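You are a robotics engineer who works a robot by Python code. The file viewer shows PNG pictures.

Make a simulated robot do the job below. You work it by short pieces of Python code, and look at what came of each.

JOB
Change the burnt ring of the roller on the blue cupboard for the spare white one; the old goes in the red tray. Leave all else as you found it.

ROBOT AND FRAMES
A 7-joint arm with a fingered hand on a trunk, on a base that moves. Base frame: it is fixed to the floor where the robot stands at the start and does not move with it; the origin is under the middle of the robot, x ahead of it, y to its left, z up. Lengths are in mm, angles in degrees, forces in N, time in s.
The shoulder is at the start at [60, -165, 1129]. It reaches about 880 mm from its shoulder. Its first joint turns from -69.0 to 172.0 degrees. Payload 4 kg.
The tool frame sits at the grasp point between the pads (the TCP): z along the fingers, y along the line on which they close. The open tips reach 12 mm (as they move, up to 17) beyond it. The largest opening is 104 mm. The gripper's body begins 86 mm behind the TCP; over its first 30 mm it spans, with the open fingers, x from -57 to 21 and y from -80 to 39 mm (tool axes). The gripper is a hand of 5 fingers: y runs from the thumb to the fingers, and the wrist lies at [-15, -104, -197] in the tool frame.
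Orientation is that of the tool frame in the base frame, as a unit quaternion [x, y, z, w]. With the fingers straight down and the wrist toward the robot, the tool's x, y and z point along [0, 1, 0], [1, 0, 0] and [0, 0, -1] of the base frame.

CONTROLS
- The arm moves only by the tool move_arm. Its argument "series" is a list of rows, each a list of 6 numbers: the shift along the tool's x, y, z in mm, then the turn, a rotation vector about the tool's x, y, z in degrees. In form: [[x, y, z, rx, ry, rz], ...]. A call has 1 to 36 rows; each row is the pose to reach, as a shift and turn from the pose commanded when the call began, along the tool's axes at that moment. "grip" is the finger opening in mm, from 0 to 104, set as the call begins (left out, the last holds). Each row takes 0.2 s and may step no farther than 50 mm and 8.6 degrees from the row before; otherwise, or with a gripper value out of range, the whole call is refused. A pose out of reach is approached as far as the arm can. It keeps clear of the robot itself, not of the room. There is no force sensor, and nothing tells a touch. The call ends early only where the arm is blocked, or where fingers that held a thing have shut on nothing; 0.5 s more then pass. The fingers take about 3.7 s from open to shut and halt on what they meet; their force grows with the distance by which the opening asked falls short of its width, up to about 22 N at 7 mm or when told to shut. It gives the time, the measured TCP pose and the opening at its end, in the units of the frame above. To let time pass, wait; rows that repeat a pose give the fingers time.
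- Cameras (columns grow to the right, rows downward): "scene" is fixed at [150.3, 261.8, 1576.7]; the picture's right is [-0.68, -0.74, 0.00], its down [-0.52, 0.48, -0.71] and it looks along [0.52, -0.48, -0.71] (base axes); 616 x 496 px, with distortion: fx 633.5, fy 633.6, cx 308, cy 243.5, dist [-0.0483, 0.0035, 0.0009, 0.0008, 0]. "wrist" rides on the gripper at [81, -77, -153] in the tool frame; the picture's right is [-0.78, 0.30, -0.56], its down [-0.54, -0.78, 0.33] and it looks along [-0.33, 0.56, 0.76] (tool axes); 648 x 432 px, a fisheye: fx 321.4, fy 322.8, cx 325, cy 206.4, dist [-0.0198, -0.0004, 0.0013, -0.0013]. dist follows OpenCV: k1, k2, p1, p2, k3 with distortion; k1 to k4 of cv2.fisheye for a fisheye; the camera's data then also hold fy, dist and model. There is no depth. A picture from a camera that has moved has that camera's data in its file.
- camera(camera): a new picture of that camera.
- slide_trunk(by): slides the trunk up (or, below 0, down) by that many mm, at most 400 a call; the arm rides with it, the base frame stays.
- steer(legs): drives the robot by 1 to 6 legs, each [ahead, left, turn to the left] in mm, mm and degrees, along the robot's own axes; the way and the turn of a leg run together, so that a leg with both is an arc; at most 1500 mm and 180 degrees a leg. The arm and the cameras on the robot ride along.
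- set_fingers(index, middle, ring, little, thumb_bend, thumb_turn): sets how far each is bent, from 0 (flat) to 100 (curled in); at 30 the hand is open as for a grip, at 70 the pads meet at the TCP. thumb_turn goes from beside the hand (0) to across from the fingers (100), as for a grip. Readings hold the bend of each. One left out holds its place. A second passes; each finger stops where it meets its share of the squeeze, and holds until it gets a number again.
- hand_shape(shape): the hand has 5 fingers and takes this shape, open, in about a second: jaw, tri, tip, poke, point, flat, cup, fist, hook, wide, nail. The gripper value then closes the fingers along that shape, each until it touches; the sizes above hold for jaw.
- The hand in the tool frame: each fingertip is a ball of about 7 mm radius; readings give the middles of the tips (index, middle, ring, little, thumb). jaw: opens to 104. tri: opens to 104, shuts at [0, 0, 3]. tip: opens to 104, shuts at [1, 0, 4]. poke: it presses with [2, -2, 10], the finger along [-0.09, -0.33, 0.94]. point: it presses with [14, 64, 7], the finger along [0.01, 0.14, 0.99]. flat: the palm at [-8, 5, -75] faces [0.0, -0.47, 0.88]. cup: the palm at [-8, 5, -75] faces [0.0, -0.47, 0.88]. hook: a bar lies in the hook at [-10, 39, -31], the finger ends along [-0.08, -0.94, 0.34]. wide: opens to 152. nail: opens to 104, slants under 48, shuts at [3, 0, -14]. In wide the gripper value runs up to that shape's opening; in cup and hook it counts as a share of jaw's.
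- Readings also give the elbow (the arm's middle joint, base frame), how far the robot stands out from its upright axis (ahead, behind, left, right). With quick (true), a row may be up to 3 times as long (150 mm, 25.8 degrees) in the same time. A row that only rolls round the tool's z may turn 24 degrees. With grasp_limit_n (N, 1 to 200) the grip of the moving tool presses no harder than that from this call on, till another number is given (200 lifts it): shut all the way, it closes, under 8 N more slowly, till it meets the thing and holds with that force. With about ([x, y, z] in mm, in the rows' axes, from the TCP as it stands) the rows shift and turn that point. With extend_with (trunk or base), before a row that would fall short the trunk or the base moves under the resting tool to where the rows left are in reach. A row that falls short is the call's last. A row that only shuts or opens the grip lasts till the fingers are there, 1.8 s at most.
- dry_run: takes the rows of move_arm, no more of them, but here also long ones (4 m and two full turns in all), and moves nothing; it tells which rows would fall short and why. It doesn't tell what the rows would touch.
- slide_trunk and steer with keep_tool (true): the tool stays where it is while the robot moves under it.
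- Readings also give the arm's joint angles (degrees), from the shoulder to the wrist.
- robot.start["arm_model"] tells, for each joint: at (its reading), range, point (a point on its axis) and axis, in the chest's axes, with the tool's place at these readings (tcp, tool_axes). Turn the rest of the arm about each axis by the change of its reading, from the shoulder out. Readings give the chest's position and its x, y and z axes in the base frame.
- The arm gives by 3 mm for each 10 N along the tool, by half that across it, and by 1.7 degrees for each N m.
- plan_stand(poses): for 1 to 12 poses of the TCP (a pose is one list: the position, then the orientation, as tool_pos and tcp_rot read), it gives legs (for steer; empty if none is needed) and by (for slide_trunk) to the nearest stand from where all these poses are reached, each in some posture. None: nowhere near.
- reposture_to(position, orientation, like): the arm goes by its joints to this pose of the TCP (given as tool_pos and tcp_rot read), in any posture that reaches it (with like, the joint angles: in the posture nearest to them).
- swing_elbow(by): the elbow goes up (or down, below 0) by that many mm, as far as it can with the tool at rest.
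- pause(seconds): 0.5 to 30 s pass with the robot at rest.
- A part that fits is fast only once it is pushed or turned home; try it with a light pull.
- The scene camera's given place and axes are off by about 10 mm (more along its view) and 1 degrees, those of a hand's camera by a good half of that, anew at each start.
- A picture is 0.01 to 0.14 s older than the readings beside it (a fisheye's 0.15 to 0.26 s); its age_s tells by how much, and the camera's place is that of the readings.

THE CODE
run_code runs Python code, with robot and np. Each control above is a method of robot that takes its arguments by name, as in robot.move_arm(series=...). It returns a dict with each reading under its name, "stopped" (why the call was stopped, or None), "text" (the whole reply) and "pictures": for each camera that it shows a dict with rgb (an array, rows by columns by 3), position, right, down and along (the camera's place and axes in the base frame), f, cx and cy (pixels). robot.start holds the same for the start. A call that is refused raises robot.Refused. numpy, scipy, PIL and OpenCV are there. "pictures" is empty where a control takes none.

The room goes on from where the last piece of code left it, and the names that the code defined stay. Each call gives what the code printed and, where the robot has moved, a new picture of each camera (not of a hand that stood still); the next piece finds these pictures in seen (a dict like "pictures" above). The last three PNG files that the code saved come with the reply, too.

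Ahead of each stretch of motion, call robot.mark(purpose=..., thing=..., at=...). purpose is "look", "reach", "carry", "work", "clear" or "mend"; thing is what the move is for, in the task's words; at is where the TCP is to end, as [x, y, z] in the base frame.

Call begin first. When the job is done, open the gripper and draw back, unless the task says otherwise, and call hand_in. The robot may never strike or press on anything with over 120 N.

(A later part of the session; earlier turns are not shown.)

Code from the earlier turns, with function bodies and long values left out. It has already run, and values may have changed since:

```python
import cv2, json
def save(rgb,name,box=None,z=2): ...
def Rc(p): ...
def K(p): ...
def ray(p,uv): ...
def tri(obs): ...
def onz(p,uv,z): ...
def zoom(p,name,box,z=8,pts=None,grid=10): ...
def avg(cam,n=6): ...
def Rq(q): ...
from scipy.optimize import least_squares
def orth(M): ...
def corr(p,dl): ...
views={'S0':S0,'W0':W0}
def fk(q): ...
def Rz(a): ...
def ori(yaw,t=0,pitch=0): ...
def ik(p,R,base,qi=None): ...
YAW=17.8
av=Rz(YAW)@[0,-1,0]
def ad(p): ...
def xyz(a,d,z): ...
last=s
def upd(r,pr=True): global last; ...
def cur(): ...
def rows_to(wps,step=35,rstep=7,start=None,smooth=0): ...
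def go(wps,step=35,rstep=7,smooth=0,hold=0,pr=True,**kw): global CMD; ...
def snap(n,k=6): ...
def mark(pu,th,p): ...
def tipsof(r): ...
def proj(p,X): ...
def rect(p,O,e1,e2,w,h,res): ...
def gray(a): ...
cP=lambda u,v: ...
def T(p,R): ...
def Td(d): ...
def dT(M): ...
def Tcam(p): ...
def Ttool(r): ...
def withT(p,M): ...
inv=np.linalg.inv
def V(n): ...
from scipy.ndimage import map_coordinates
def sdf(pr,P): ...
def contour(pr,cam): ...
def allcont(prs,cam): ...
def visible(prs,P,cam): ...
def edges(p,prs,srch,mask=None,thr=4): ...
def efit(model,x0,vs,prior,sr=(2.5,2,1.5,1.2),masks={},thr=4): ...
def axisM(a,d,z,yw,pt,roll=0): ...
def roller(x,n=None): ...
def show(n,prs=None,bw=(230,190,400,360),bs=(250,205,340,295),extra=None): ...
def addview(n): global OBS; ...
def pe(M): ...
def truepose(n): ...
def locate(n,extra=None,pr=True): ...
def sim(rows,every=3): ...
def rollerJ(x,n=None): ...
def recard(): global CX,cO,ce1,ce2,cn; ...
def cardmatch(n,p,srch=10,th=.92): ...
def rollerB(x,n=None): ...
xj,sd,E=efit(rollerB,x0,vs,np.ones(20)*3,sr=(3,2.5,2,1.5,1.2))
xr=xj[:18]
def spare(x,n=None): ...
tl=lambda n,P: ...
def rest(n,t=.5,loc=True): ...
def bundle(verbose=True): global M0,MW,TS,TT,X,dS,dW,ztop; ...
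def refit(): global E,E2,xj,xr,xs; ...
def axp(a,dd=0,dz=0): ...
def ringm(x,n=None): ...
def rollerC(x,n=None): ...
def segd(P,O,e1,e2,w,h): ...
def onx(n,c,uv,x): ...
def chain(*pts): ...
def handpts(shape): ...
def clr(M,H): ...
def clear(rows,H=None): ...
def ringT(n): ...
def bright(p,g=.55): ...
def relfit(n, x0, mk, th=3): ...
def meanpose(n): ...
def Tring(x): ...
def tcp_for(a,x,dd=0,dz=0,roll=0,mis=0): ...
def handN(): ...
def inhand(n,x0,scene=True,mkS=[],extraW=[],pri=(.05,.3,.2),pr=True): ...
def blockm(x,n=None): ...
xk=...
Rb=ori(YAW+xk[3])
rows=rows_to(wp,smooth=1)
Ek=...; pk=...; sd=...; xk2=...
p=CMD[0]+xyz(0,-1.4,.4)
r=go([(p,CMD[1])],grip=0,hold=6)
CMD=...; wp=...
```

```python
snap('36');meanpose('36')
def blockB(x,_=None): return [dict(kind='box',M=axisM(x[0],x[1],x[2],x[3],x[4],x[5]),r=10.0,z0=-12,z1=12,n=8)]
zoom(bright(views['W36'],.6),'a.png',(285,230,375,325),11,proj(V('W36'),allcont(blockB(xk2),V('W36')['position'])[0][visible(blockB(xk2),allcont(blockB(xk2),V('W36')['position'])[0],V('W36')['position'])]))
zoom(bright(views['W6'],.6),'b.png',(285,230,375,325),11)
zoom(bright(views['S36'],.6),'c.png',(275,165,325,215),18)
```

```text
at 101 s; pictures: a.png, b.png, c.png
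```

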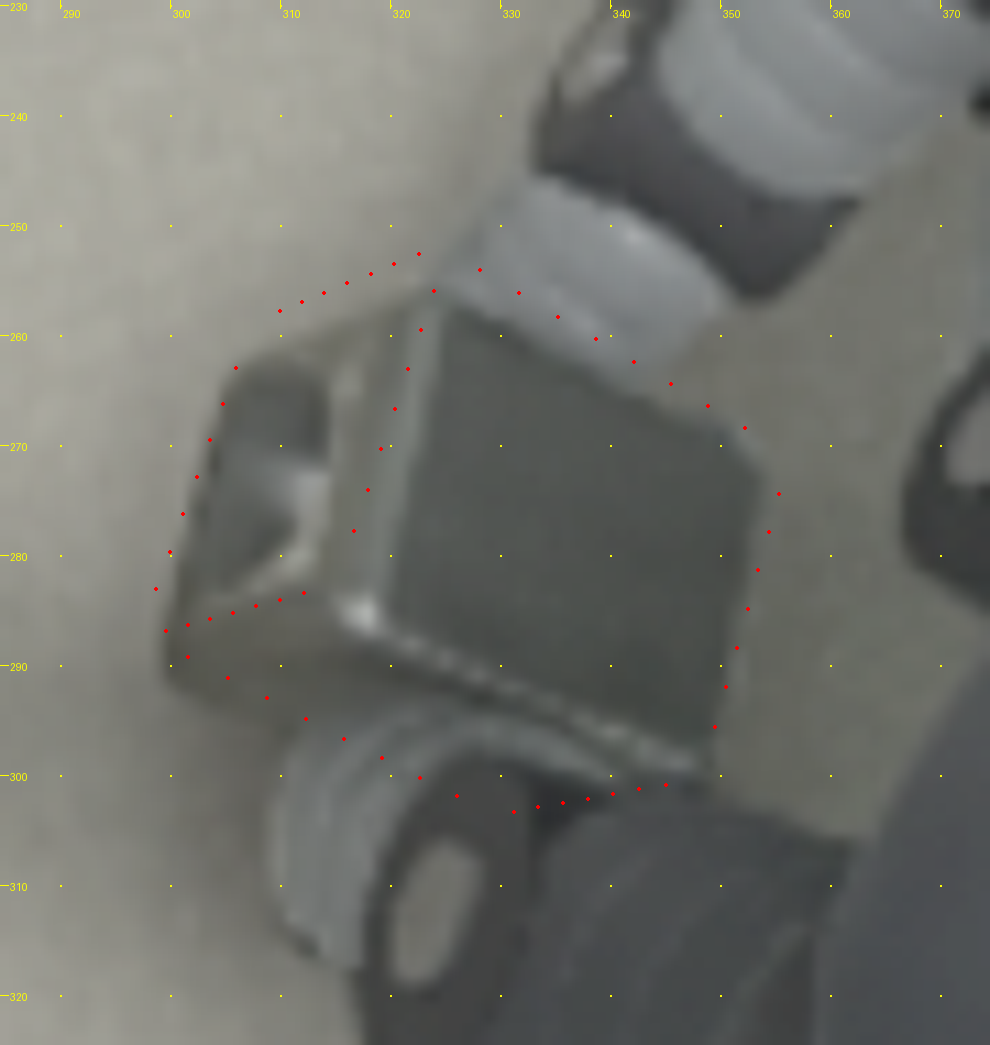

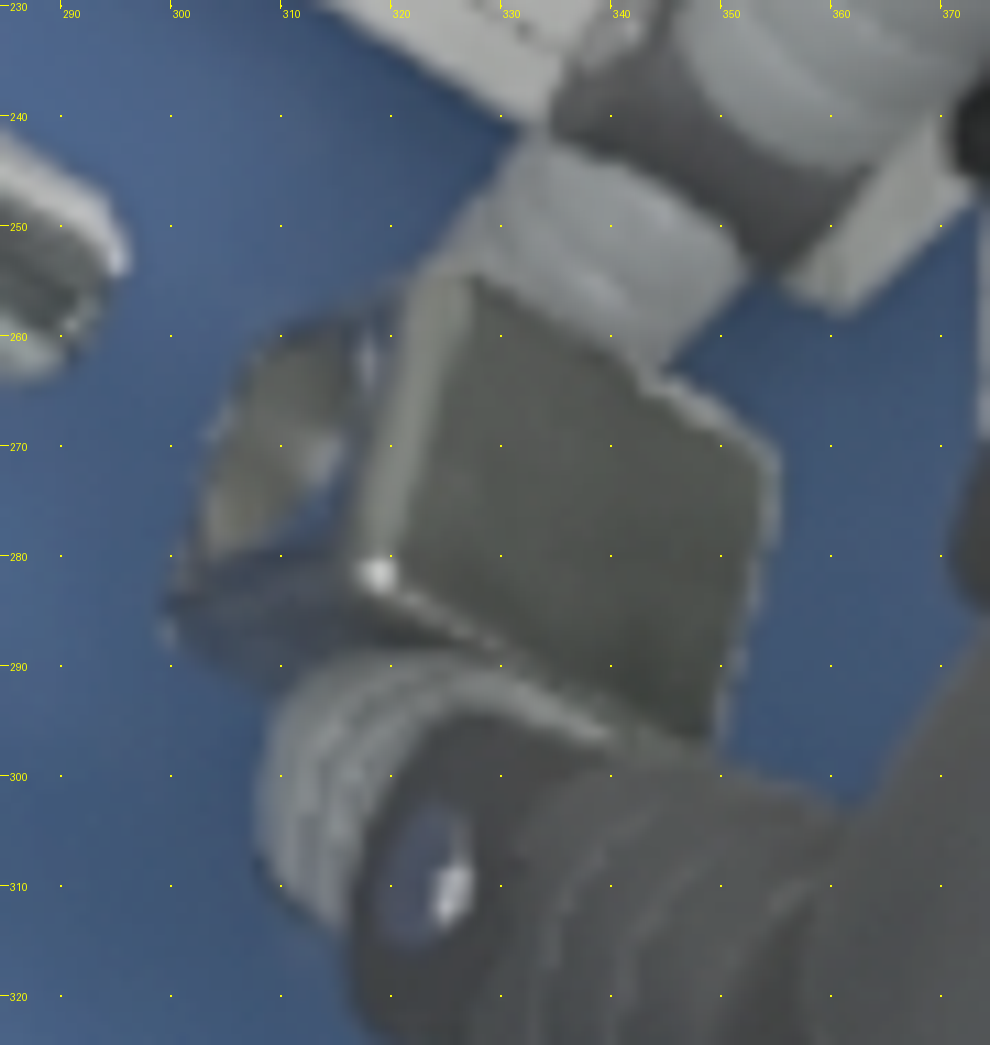

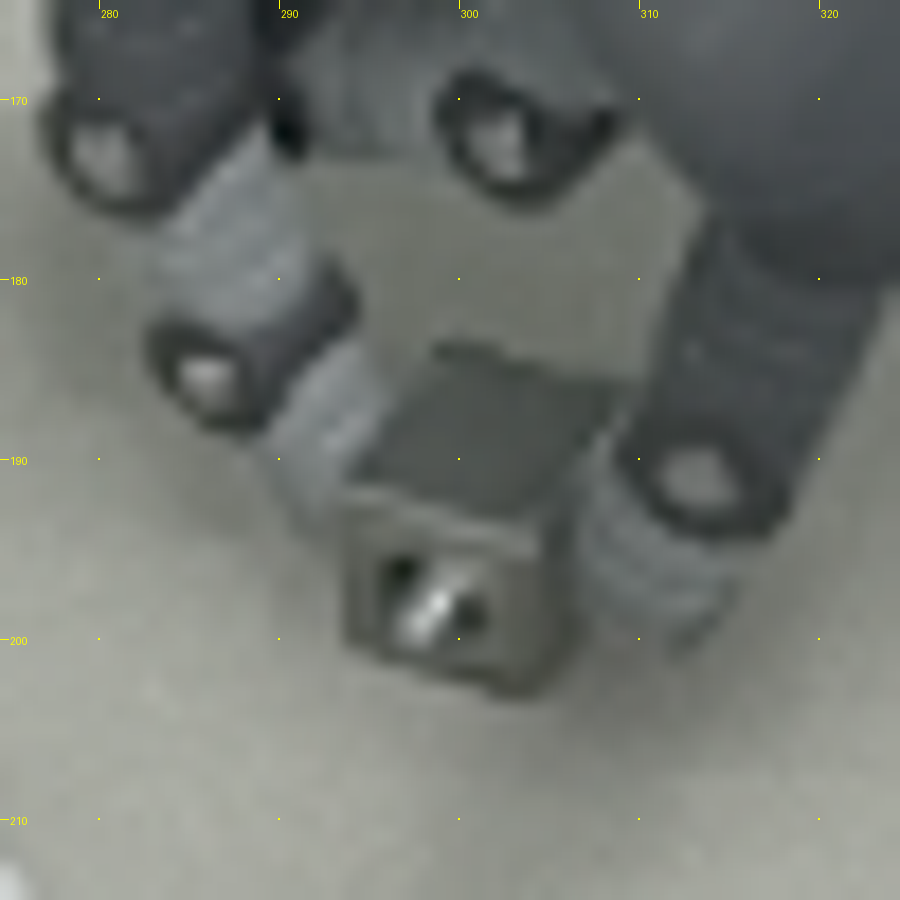

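```python
mkB=[[(306,320),(307,298),(316,291),(330,290),(345,297),(352,297),(352,320)]]
def blockfit(n,x0,mkS=[],pri=(3,3,3,8,5,4),occ=[],sr=(3,2.5,2,1.2,1.2),mkW=None):
    x,sd,E=efit(lambda x,_:blockB(x)+occ,x0,{'W'+n:bright(V('W'+n),.7),'S'+n:bright(V('S'+n),.7)},np.array(pri),sr=sr,masks={'W'+n:mkW or mkB,'S'+n:mkS},thr=3)
    print(n,'block',x.round(2).tolist(),sd.round(2).tolist(),'in tool',tl(n,xyz(*x[:3])),'off axis',(x[:3]-ad(axp(x[0])))[1:].round(2).tolist());return x,E
xk3,Ek=blockfit('36',[469,618.5,911.6,6,0,0],pri=(3,3,.3,8,.5,.5))
yw=xk3[3]+.7
Ri=ori(YAW+xj[2]-yw*.6);pi_=axp(326,.15,-.15)-Ri@tl('36',xyz(*xk3[:3]))
CMD=(TT['36'][:3,3].copy(),TT['36'][:3,:3].copy())
wp=[(CMD[0]+xyz(-3,-3,25),Rb,10),(xyz(425,570,962),Rb,28),(pi_+xyz(35,1,3),Ri,25),(pi_,Ri,12)]
m=clear(rows_to(wp,smooth=1))
mark('carry','end block of the roller',pi_)
go(wp,smooth=1,grip=0,grasp_limit_n=10);rest('37')
c=ad((TT['37']@np.r_[tl('36',xyz(*xk3[:3])),1])[:3])
xk4,Ek=blockfit('37',np.r_[c,yw*.4,0,0])
show('37',rollerB(xj)+blockB(xk4),bw=(260,220,380,330),bs=(265,215,330,280))
```

```text
36 block [470.32, 619.36, 909.64, 5.87, -5.08, -3.12] [0.22, 0.24, 0.41, 0.65, 0.39, 1.11] in tool [-0.8 -0.4  5.7] off axis [81.24, -49.75]
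card [61, 61, 59, 51, 41, 34, 36, 44, 48, 49, 49, 48]
roller [114, 120, 125, 128, 122, 103, 81, 62, 47, 35, 27, 21]
cradle [153, 158, 161, 160, 157, 148, 126, 105, 88, 75, 65, 58]
top [10, 18, 28, 37, 45, 51, 54, 55, 56, 55, 54, 54]
wall [258, 259, 264, 278, 295, 310, 322, 331, 336, 337, 338, 338]
block [0, 3, 6, 13, 31, 53, 74, 94, 108, 117, 124, 128]
t 103.5 ad [323.5 537.6 966.1] dyaw,pitch,tilt [-3.83, -0.14, -0.18] gap 17.5 stop None q [86.8, 14.9, -108.7, 127.4, 43.2, -95.6, 120.7] elb [ 620.  543. 1243.]
t 104.0 ad [324.1 537.9 966.3] dyaw,pitch,tilt [-3.83, -0.14, -0.18] gap 17.5 stop None q [86.8, 15.0, -108.7, 127.5, 43.1, -95.6, 120.7] elb [ 620.  545. 1244.]
loc 37 18 ([323.54, 538.41, 965.96], [-3.94, -0.14, -0.04]) cmd ([325.25, 538.96, 964.92], [-4.02, 0.0, 0.0]) rms 0.49
camread ([323.92, 537.43, 965.38], [-3.93, -0.12, -0.11]) [-0.6, 13.9, 3.8] [1.4, -16.1, 2.3]
37 block [325.17, 539.24, 957.72, -8.67, -5.4, -6.94] [0.39, 0.31, 0.59, 0.51, 0.48, 1.23] in tool [-1.6  0.9  8.2] off axis [0.92, -1.68]
at 104 s; pictures: scene, wrist, a.png, b.png
```

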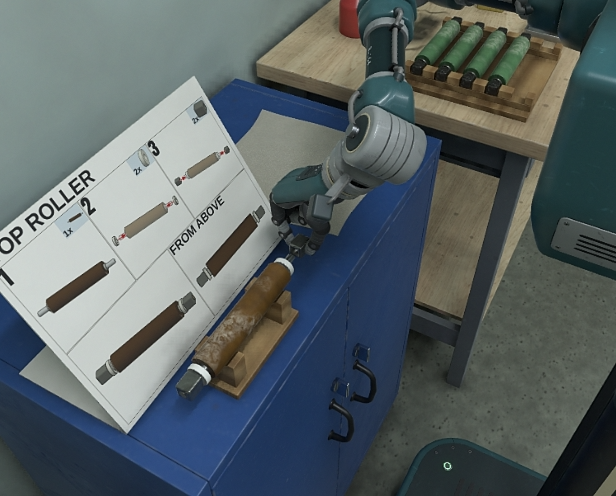

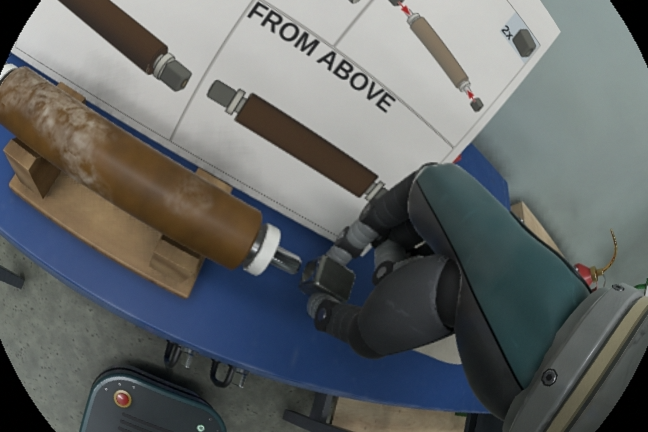

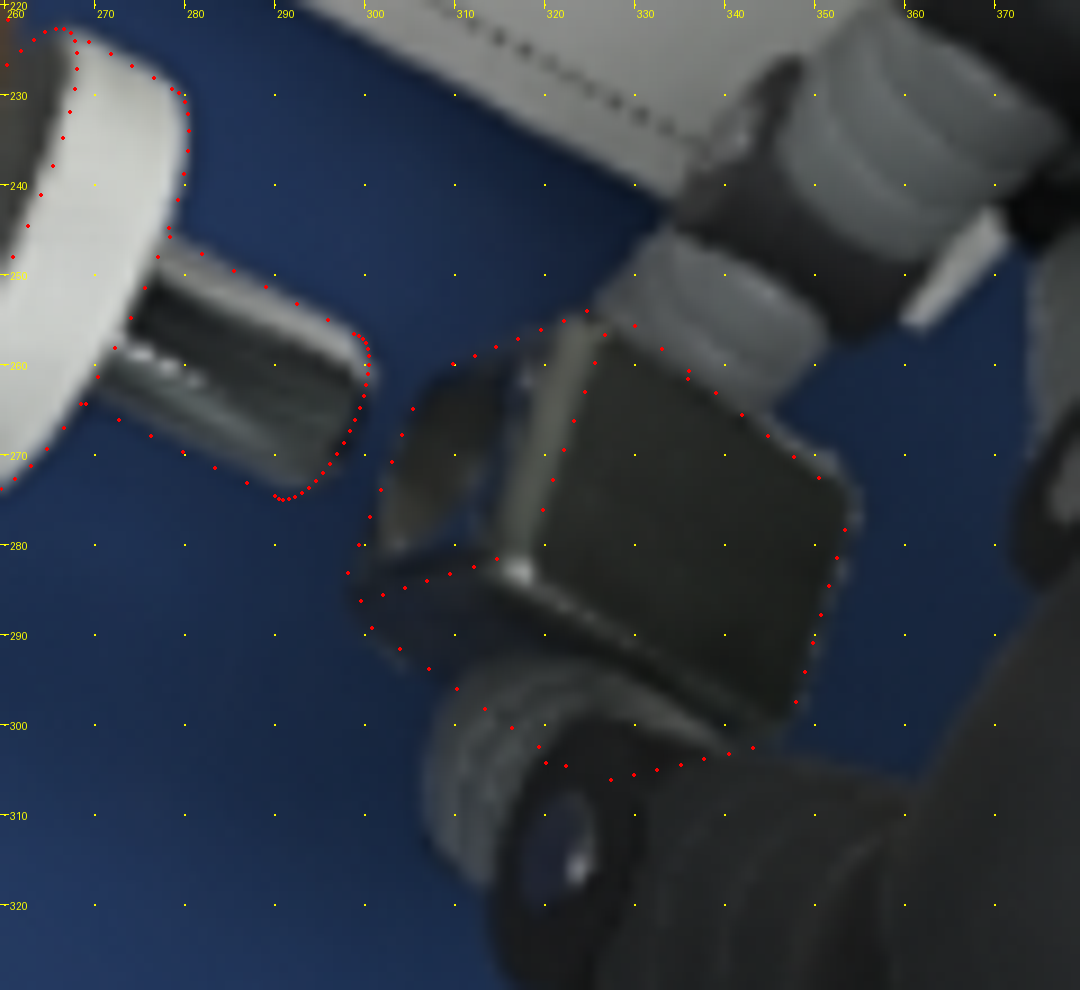

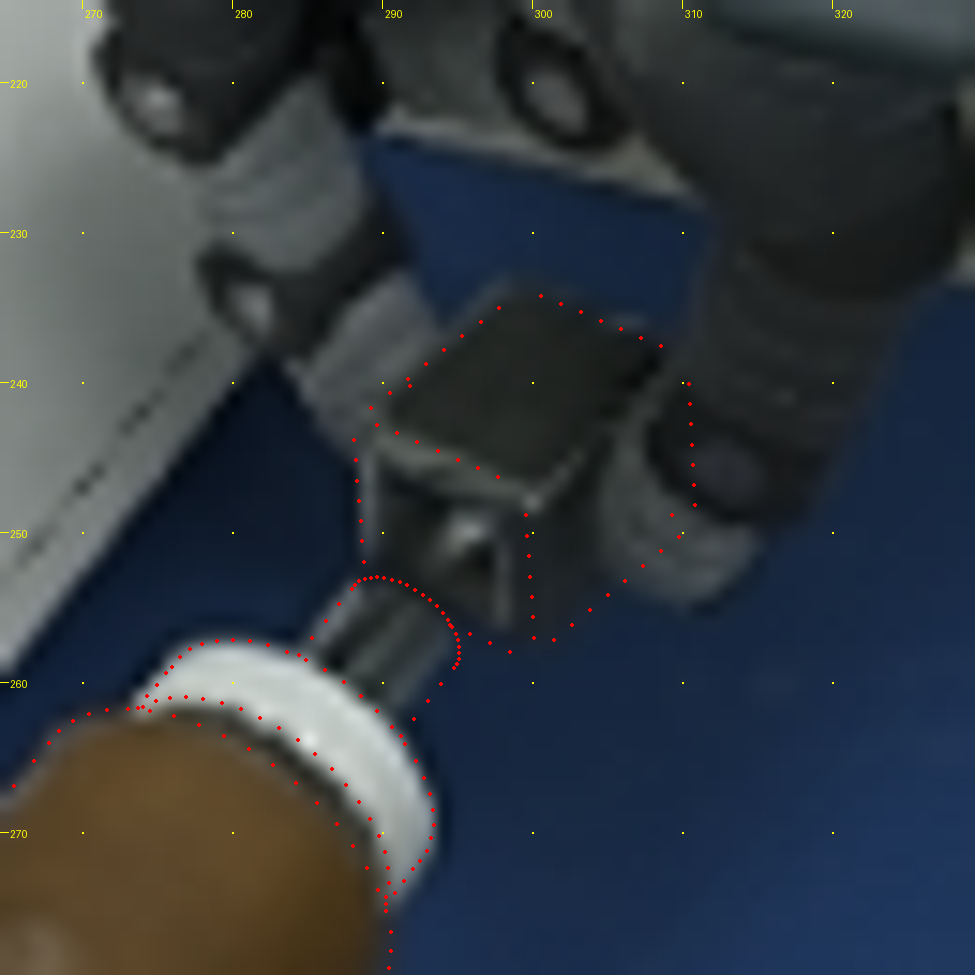

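```python
views['W5'],views['S5']=keep5;locate('5')
for n,a,b in[('4',(318,281.7),(290.9,261.3)),('5',(318.4,281),(294.2,257.3)),('6',(319,281.5),(303.8,244.8)),('37',(317.1,282.8),(300,247.8))]:
    P,e=tri([(V('W'+n),a),(V('S'+n),b)]);c=ad(P);print(n,c,(c-ad(axp(c[0])))[1:],tl(n,P),e)
Mb4=inv(TT['4'])@axisM(295.1,xj[0],xj[1]-.1,xj[2],0);Mb4[:3,3]+=[-.5,.1,0]
g=np.arange(-9.6,9.7,.6)
LP=[(x,10,z) for x in g for z in np.arange(-11.5,12.1,.6)]+[(x,y,-12) for x in np.arange(-10.8,10.9,.6) for y in np.arange(-11.5,10,1)]+[(-10,y,z) for y in np.arange(-10,10,1.) for z in np.arange(-12,-6,.8)]+[(x,10,z) for x in g for z in(12.6,13.2)]+[(x,10,z) for x in(10.2,10.8) for z in np.arange(5,12,.6)]
LP=np.array(LP,float)
def samp(p,P,sg=.7):
    im=cv2.GaussianBlur((p['rgb'].astype(np.float32)/255)**.7*255,(0,0),sg);u=proj(p,P)
    return np.array([map_coordinates(im[...,c],[u[:,1],u[:,0]],order=1) for c in range(3)]).T
Wt=lambda n:withT(views['W'+n],MW)
ap=lambda M,P:P@M[:3,:3].T+M[:3,3]
def photo(n,useS=None):
    x=np.zeros(6)
    for sg in(1.5,.7):
        ref=samp(Wt('6'),ap(Mb4,LP),sg)
        def res(x):
            M=Mb4@Td(x);v=samp(Wt(n),ap(M,LP),sg);k=(v*ref).sum()/(v*v).sum()
            r=np.r_[((v*k-ref)/6).ravel(),x/[2,2,2,8,8,8]]
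            if useS is not None:
                r=np.r_[r,(proj(V('S'+n),ap(TT[n]@M,HL[None]))[0]-useS)/.1]
            return r
        o=least_squares(res,x,loss='soft_l1',diff_step=None,x_scale=[1,1,1,4,4,4],jac='3-point');x=o.x
    M=TT[n]@Mb4@Td(x);c=ad(M[:3,3]);z=-ad(M[:3,2]);m=c+12*z
    print(n,'rel',x.round(2).tolist(),'centre a',c[0].round(2),'off',(c-ad(axp(c[0])))[1:].round(2).tolist(),'mouth',(m-ad(axp(m[0])))[1:].round(2).tolist(),'lead d,z deg',np.degrees(z[1:]).round(1),'roll',np.degrees(ad(M[:3,0])[2]).round(1))
    return M
HL=(inv(TT['4']@Mb4)@np.r_[tri([(V('W4'),(318,281.7)),(V('S4'),(290.9,261.3))])[0]+.5*av,1])[:3];print(HL)
for n in('4','5','37'): Mk=photo(n)
Mk=photo('37',(300,247.8))
zoom(bright(views['W37'],.6),'a.png',(285,230,375,325),11)
zoom(bright(views['S37'],.6),'b.png',(275,220,325,270),18)
zoom(bright(views['S6'],.6),'c.png',(275,220,325,270),18)
```

```text
loc 5 19 ([303.54, 537.46, 963.74], [0.14, 0.13, -0.37]) cmd ([325.25, 538.96, 964.92], [-4.02, 0.0, 0.0]) rms 0.45
4 [283.9 528.6 971.3] [-9.8 11.9] [11.4 -8.9 -6.8] [0.1, 0.1]
5 [291.1 527.9 972.7] [-10.5  13.3] [12.4 -9.5 -9. ] [0.3, 0.3]
6 [318.  528.8 971.9] [-9.6 12.5] [12.  -9.9 -9.1] [0.5, 0.5]
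37 [313.6 531.5 968.4] [-6.8  9. ] [ 9.5 -7.5 -2.4] [0.2, 0.2]
[ -9.9  12.  -11.2]
4 rel [-3.62, 3.35, -1.17, -7.56, 3.29, -11.42] centre a 294.43 off [-3.5, 3.25] mouth [-4.34, 1.75] lead d,z deg [-3.9 -7.2] roll -11.5
5 rel [-0.29, 0.81, -0.75, 1.85, 0.03, 0.44] centre a 303.12 off [-0.19, -0.08] mouth [-0.21, 0.32] lead d,z deg [-0.   1.9] roll 0.4
37 rel [-2.38, 2.03, -1.4, -1.19, -1.05, -0.36] centre a 322.36 off [-1.2, 3.35] mouth [-0.15, 3.19] lead d,z deg [ 5.1 -0.8] roll -0.1
37 rel [-2.12, 1.58, -1.16, -1.2, -0.91, -0.13] centre a 322.62 off [-0.96, 2.91] mouth [0.07, 2.74] lead d,z deg [ 5.  -0.8] roll 0.2
at 104 s; pictures: a.png, b.png, c.png
```

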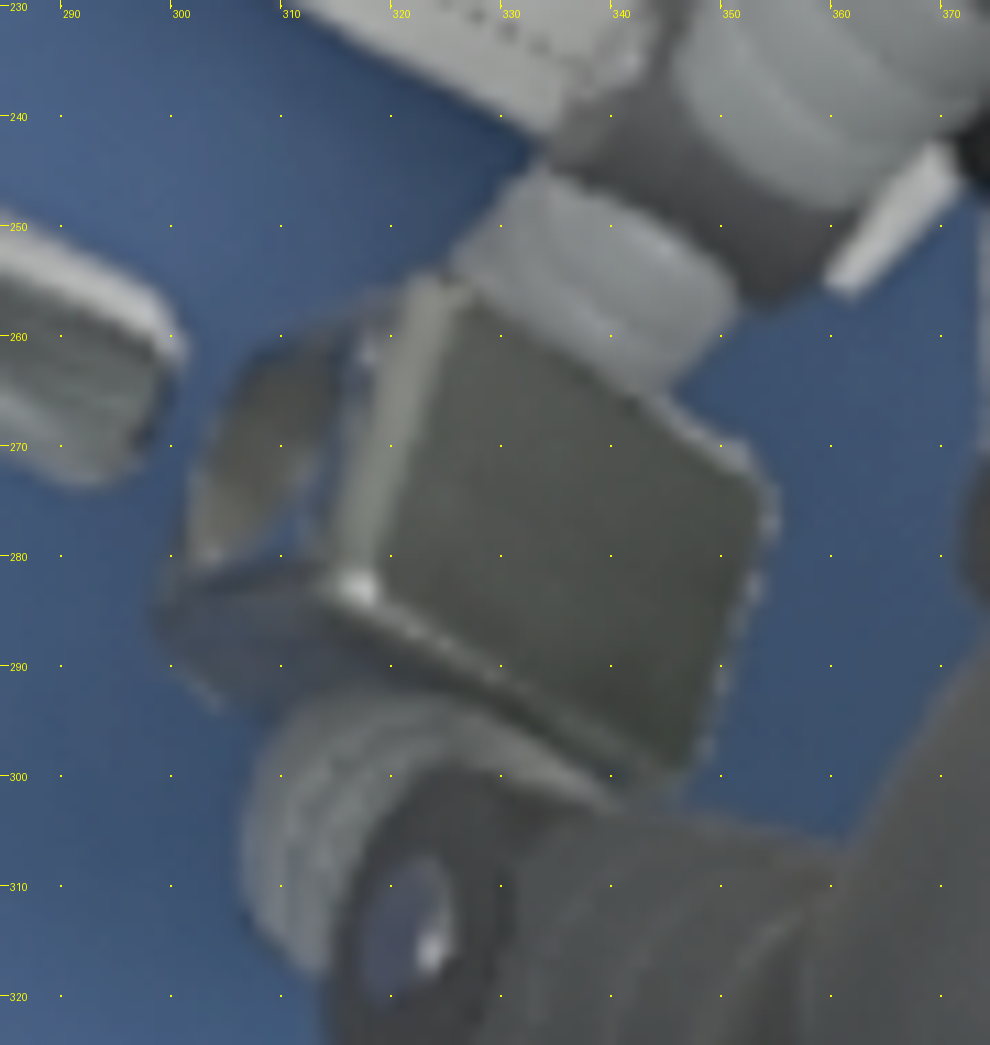

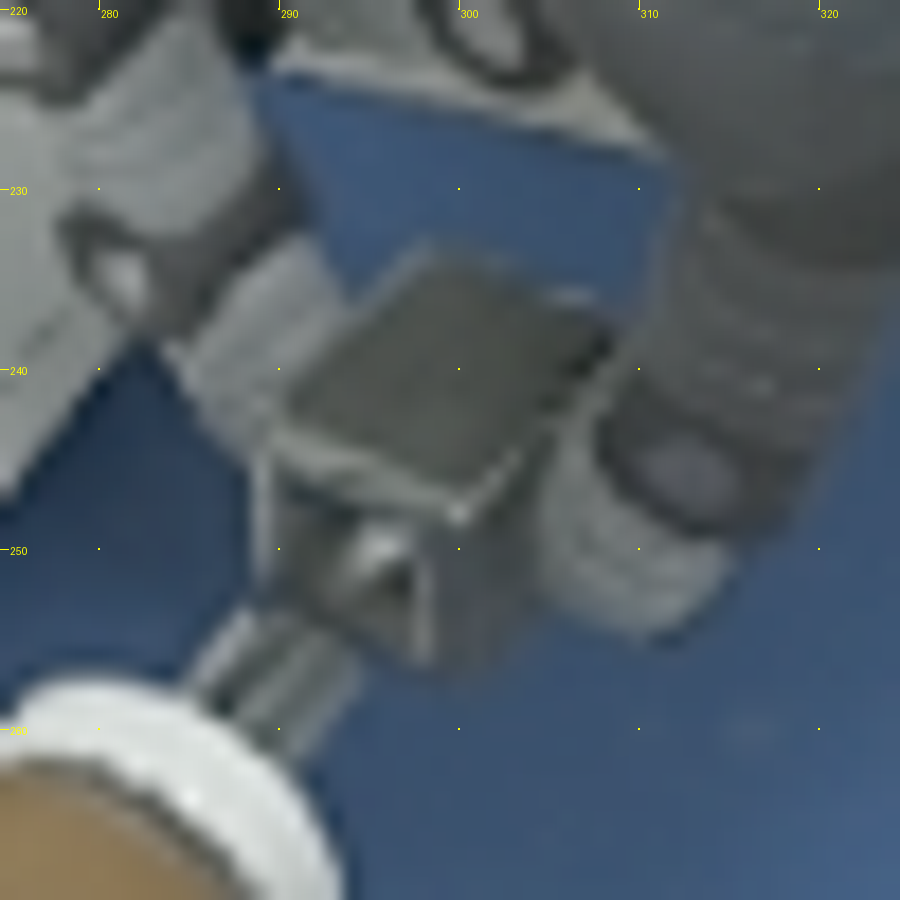

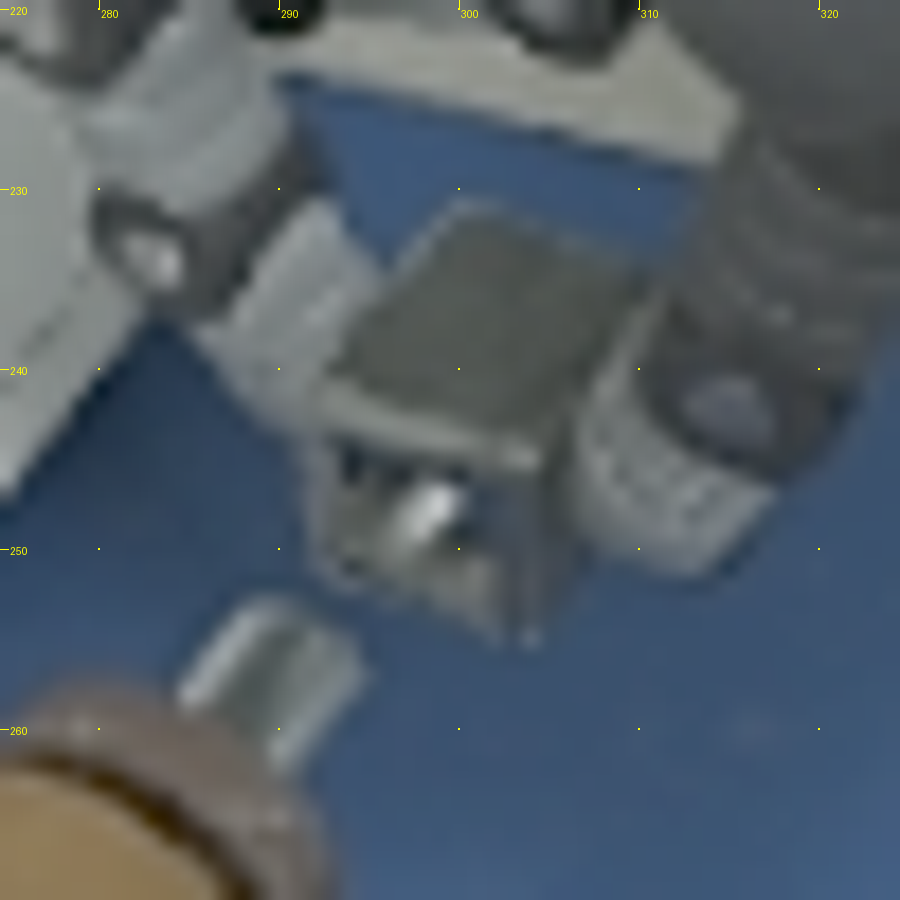

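```python
Min=inv(TT['37'])@Mk
def tcp_blk(a,Min,dd=.15,dz=-.15):
    c=ad(axp(a,dd,dz));M=axisM(c[0],c[1],c[2],xj[2],0)@inv(Min);return M[:3,3],M[:3,:3]
CMD=(TT['37'][:3,3]-[0,0,.3],TT['37'][:3,:3].copy())
p,R=tcp_blk(316.5,Min);print(pe(T(p,R)))
mark('carry','end block of the roller',p-21.5*av)
go([(p+2*av,R,3),(p,R,2)],rstep=2.5);rest('38')
Mk=photo('38')
zoom(bright(views['W38'],.6),'a.png',(270,230,375,325),10)
zoom(bright(views['S38'],.6),'b.png',(270,225,320,275),18)
```

```text
([317.39, 539.61, 962.89], [0.98, -0.0, 0.77])
t 105.3 ad [317.6 539.1 961.5] dyaw,pitch,tilt [0.91, -0.06, 0.89] gap 18.1 stop None q [86.9, 16.2, -109.5, 127.7, 40.7, -91.4, 117.0] elb [ 627.  543. 1243.]
t 105.8 ad [317.6 539.  961.4] dyaw,pitch,tilt [0.91, -0.06, 0.89] gap 17.5 stop None q [86.9, 16.2, -109.5, 127.7, 40.7, -91.4, 117.0] elb [ 625.  541. 1245.]
loc 38 19 ([318.17, 539.99, 961.72], [0.87, -0.07, 0.89]) cmd ([317.39, 539.61, 962.89], [0.98, -0.0, 0.77]) rms 0.6
camread ([317.36, 540.05, 960.79], [0.91, 0.01, 0.89]) [-0.6, 13.9, 3.8] [-0.6, -17.3, 2.9]
38 rel [-1.98, 0.52, 0.8, -1.44, 3.46, 1.47] centre a 319.2 off [0.7, -2.42] mouth [-0.18, -2.46] lead d,z deg [-4.2 -0.2] roll 1.7
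at 106 s; pictures: scene, wrist, a.png, b.png
```

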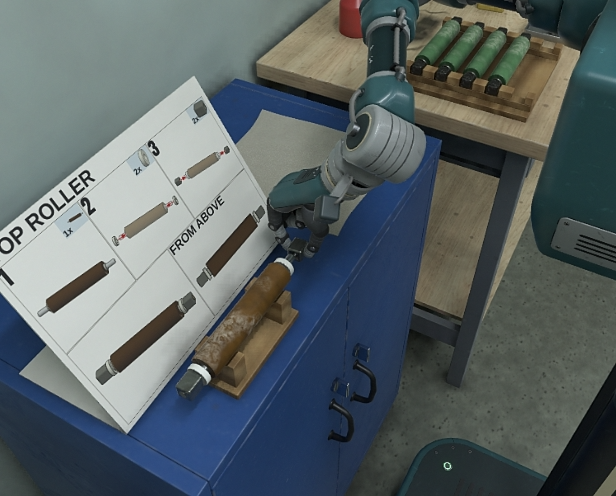

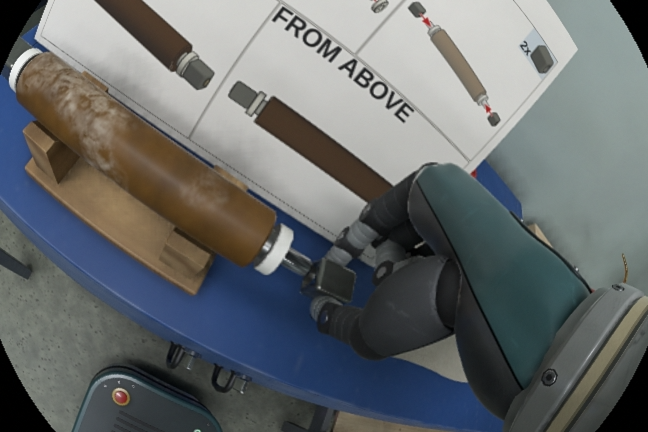

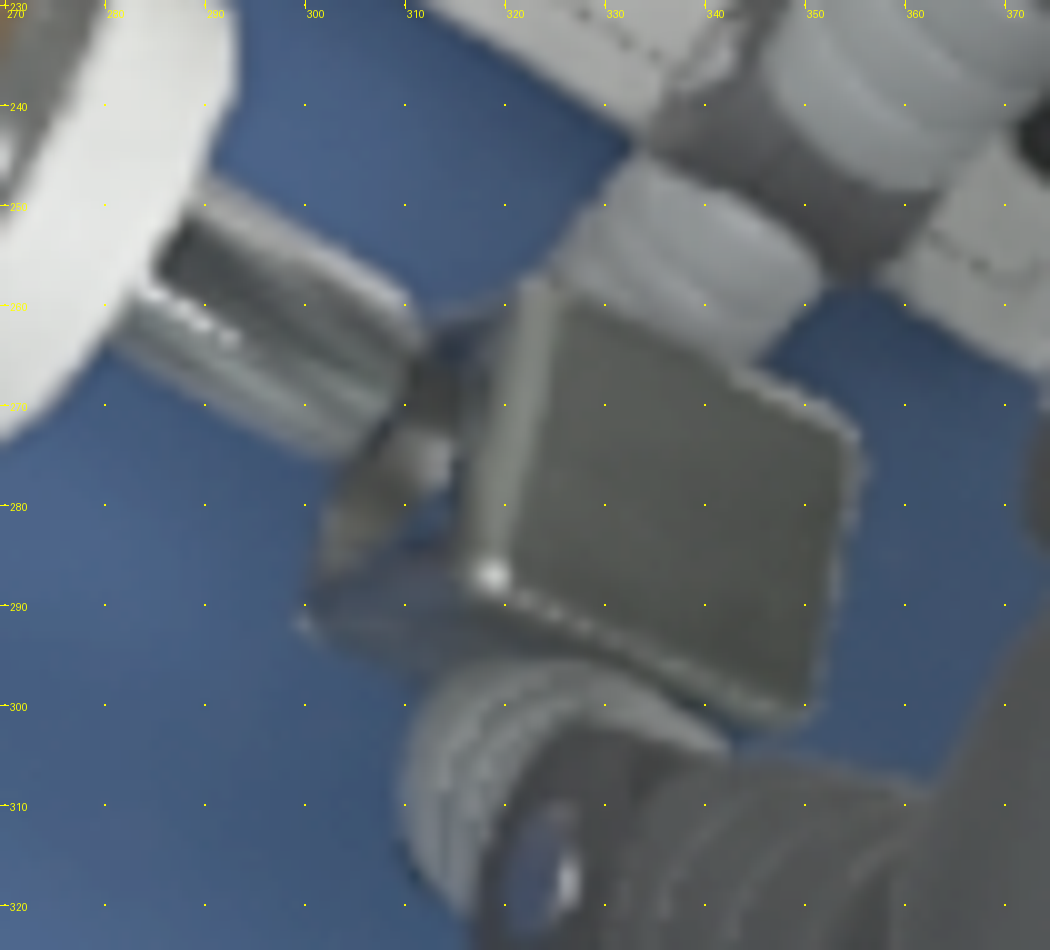

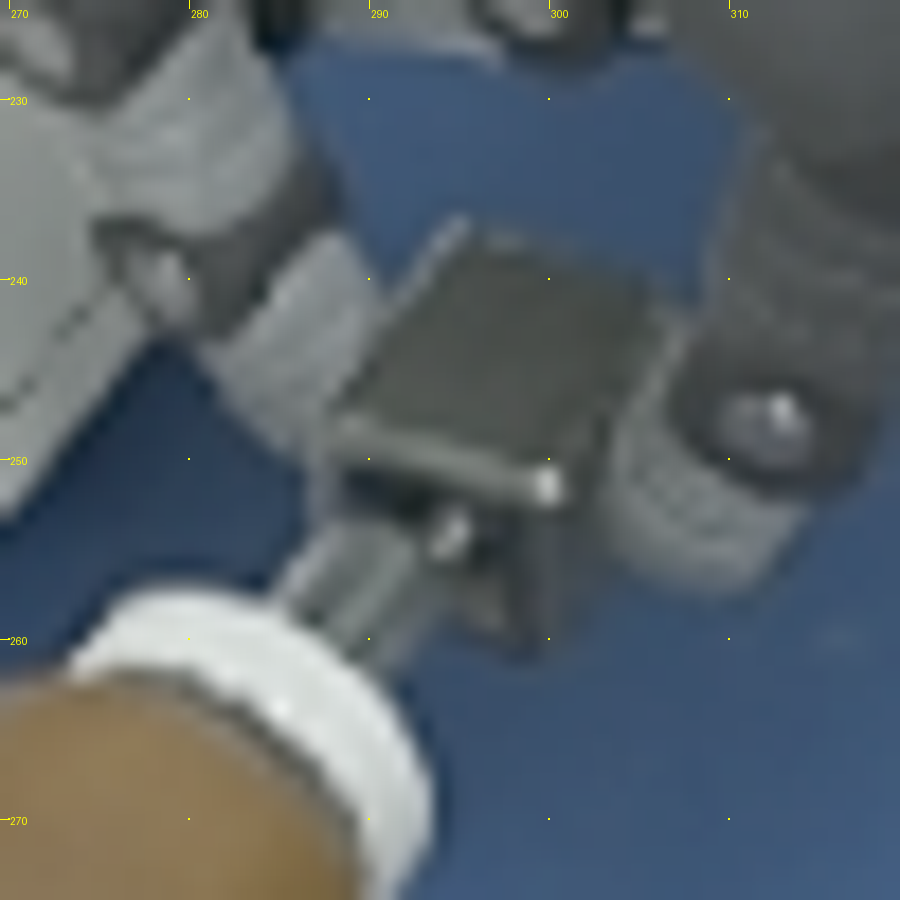

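```python
R=Rz(-2)@CMD[1]
p1=CMD[0]+xyz(-3,.3,.9);p=p1+xyz(-7,0,0)
mark('work','end block of the roller',p-14*av)
go([(p1,R,1.5),(p,R,1.4)],rstep=2);rest('39')
Mk=photo('39')
def rollerD(x,n=None): return rollerC(np.r_[x,8.9,274.9])[:3]+[dict(rollerB(xj)[3],occ=1)]
def rollerpos(n):
    x,sd,E=efit(rollerD,np.zeros(5),{k:V(k) for k in('W'+n,'S'+n)},np.ones(5)*3);print('roller shift',x.round(2).tolist());return x
rollerpos('39')
zoom(bright(views['W39'],.6),'a.png',(270,230,375,325),10)
zoom(bright(views['S39'],.6),'b.png',(265,228,320,278),18)
```

```text
t 107.9 ad [309.6 539.5 965.3] dyaw,pitch,tilt [-0.97, 0.18, 1.01] gap 17.2 stop None q [86.2, 14.2, -108.3, 126.2, 41.9, -93.2, 118.4] elb [ 612.  543. 1238.]
t 108.5 ad [309.8 539.5 965. ] dyaw,pitch,tilt [-0.97, 0.18, 1.01] gap 17.3 stop None q [86.2, 14.3, -108.4, 126.1, 41.8, -93.1, 118.4] elb [ 612.  543. 1238.]
loc 39 18 ([308.93, 540.09, 963.28], [-1.04, 0.18, 0.98]) cmd ([307.39, 539.91, 963.79], [-1.02, -0.0, 0.77]) rms 0.55
camread ([308.78, 539.86, 963.86], [-1.06, 0.12, 0.95]) [-0.6, 13.9, 3.8] [0.3, -16.6, 2.2]
39 rel [-1.52, -0.77, 0.75, -2.02, 0.76, 0.71] centre a 309.85 off [1.21, -2.15] mouth [1.28, -2.28] lead d,z deg [ 0.4 -0.6] roll 0.7
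roller shift [-0.2, 0.04, 0.33, 0.02, 0.13]
at 108 s; pictures: scene, wrist, a.png, b.png
```

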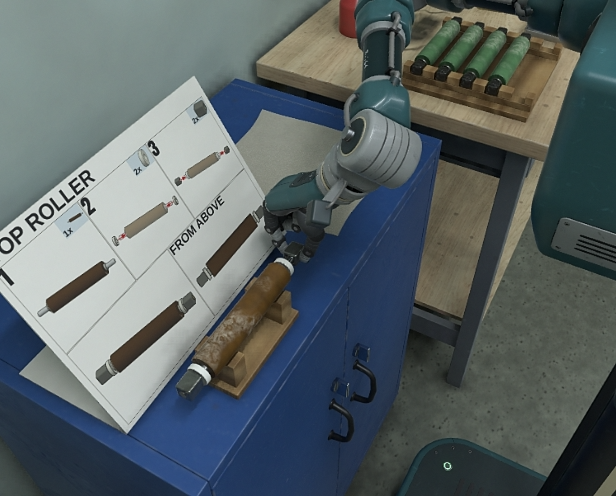

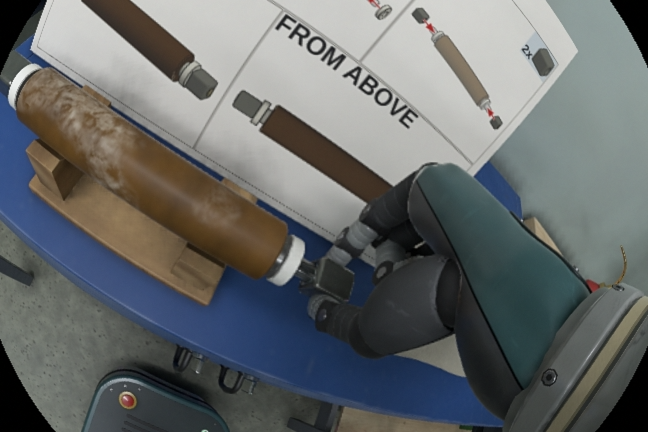

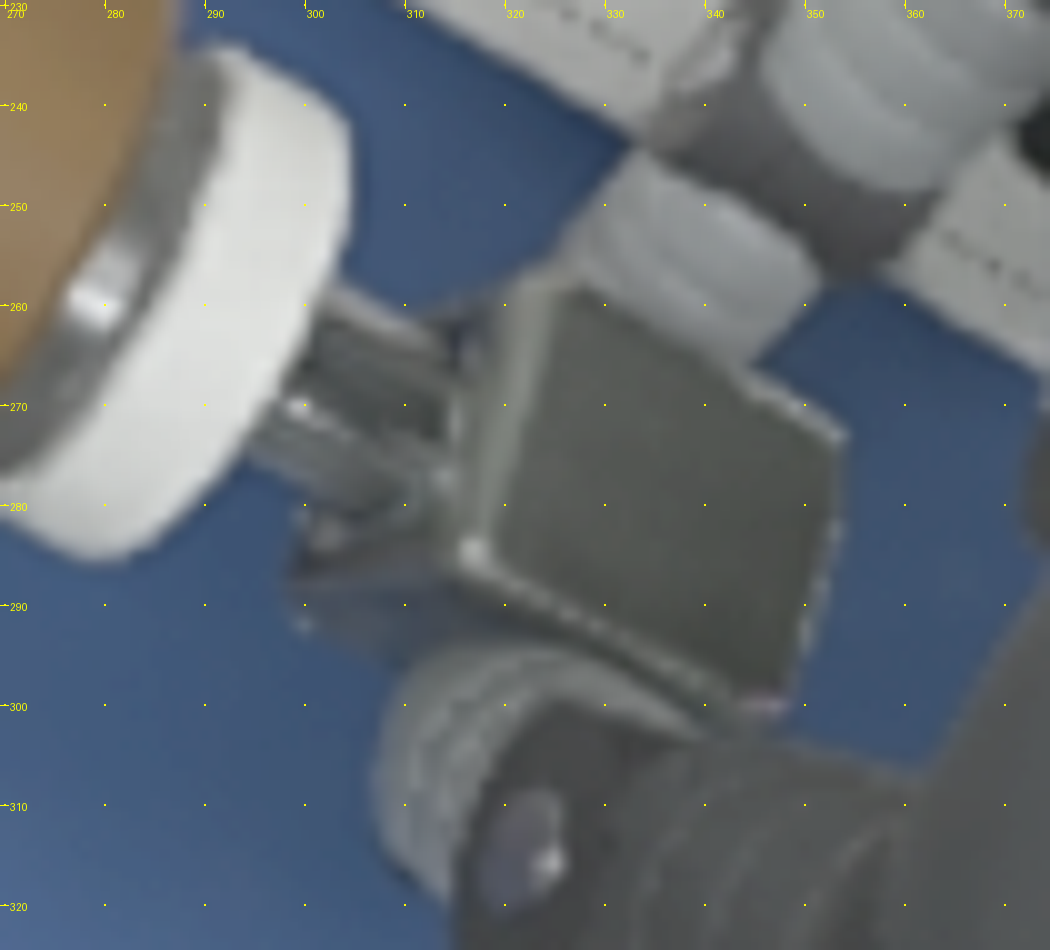

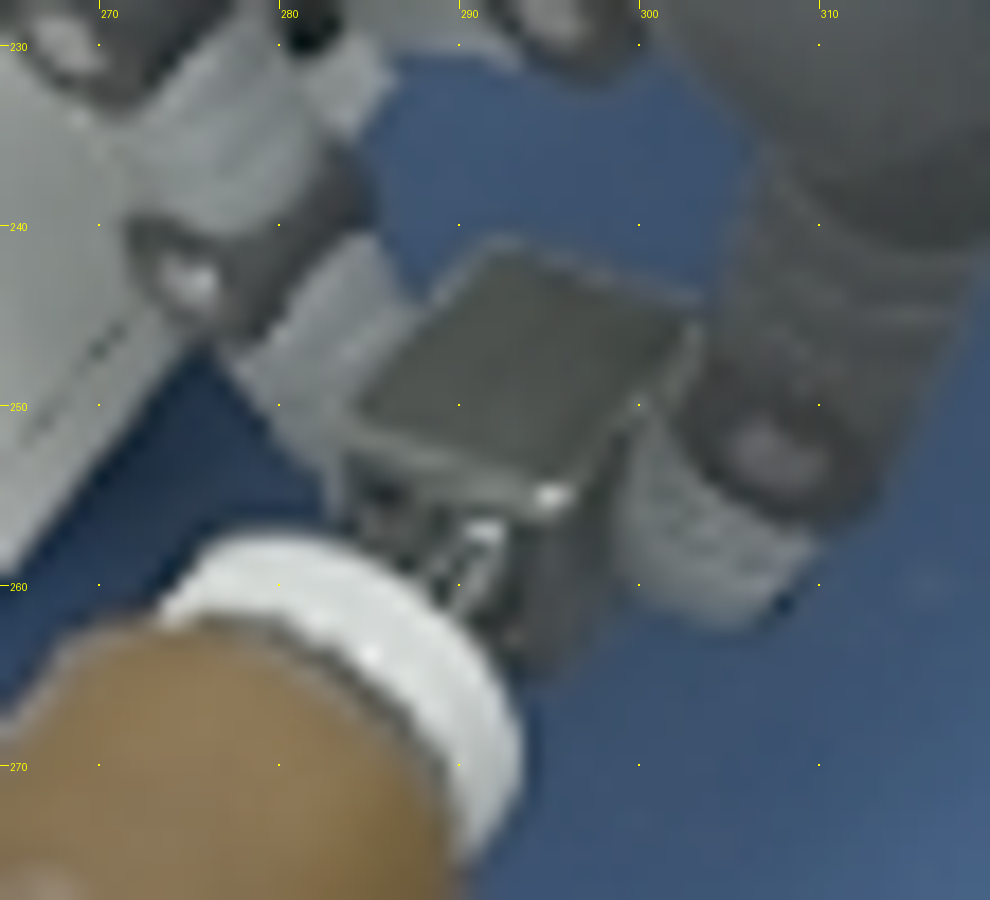

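```python
p=CMD[0]+xyz(-13.5,0,-.2)
mark('work','end block of the roller',p)
go([(p,CMD[1],2)]);rest('40')
rollerpos('40')
def cmpshow(n):
    pr=roller(xr)
    for c,f,b,z in(('W','a.png',(270,225,375,325),10),('S','b.png',(260,232,315,287),18)):
        p=V(c+n);P,_=allcont(pr,p['position']);zoom(bright(p,.6),f,b,z,proj(p,P[visible(pr,P,p['position'])]))
cmpshow('40')
zoom(bright(views['S4'],.6),'c.png',(260,232,315,287),18)
```

```text
t 110.3 ad [294.6 540.4 963.6] dyaw,pitch,tilt [-1.13, 0.04, 0.83] gap 17.3 stop None q [86.3, 11.7, -108.1, 124.2, 42.8, -93.3, 118.9] elb [ 600.  543. 1242.]
t 110.9 ad [294.8 540.3 963.6] dyaw,pitch,tilt [-1.13, 0.04, 0.83] gap 17.3 stop None q [86.3, 11.8, -108.1, 124.2, 42.8, -93.3, 118.9] elb [ 600.  543. 1242.]
loc 40 21 ([295.57, 540.55, 963.24], [-1.11, 0.09, 0.96]) cmd ([293.89, 539.91, 963.59], [-1.02, -0.0, 0.77]) rms 0.34
camread ([295.82, 540.77, 962.92], [-1.08, 0.1, 1.01]) [-0.5, 12.7, 3.8] [-0.1, -17.4, 2.6]
roller shift [-0.19, 0.32, -0.19, 0.06, 0.04]
at 111 s; pictures: scene, wrist, a.png, b.png, c.png
```

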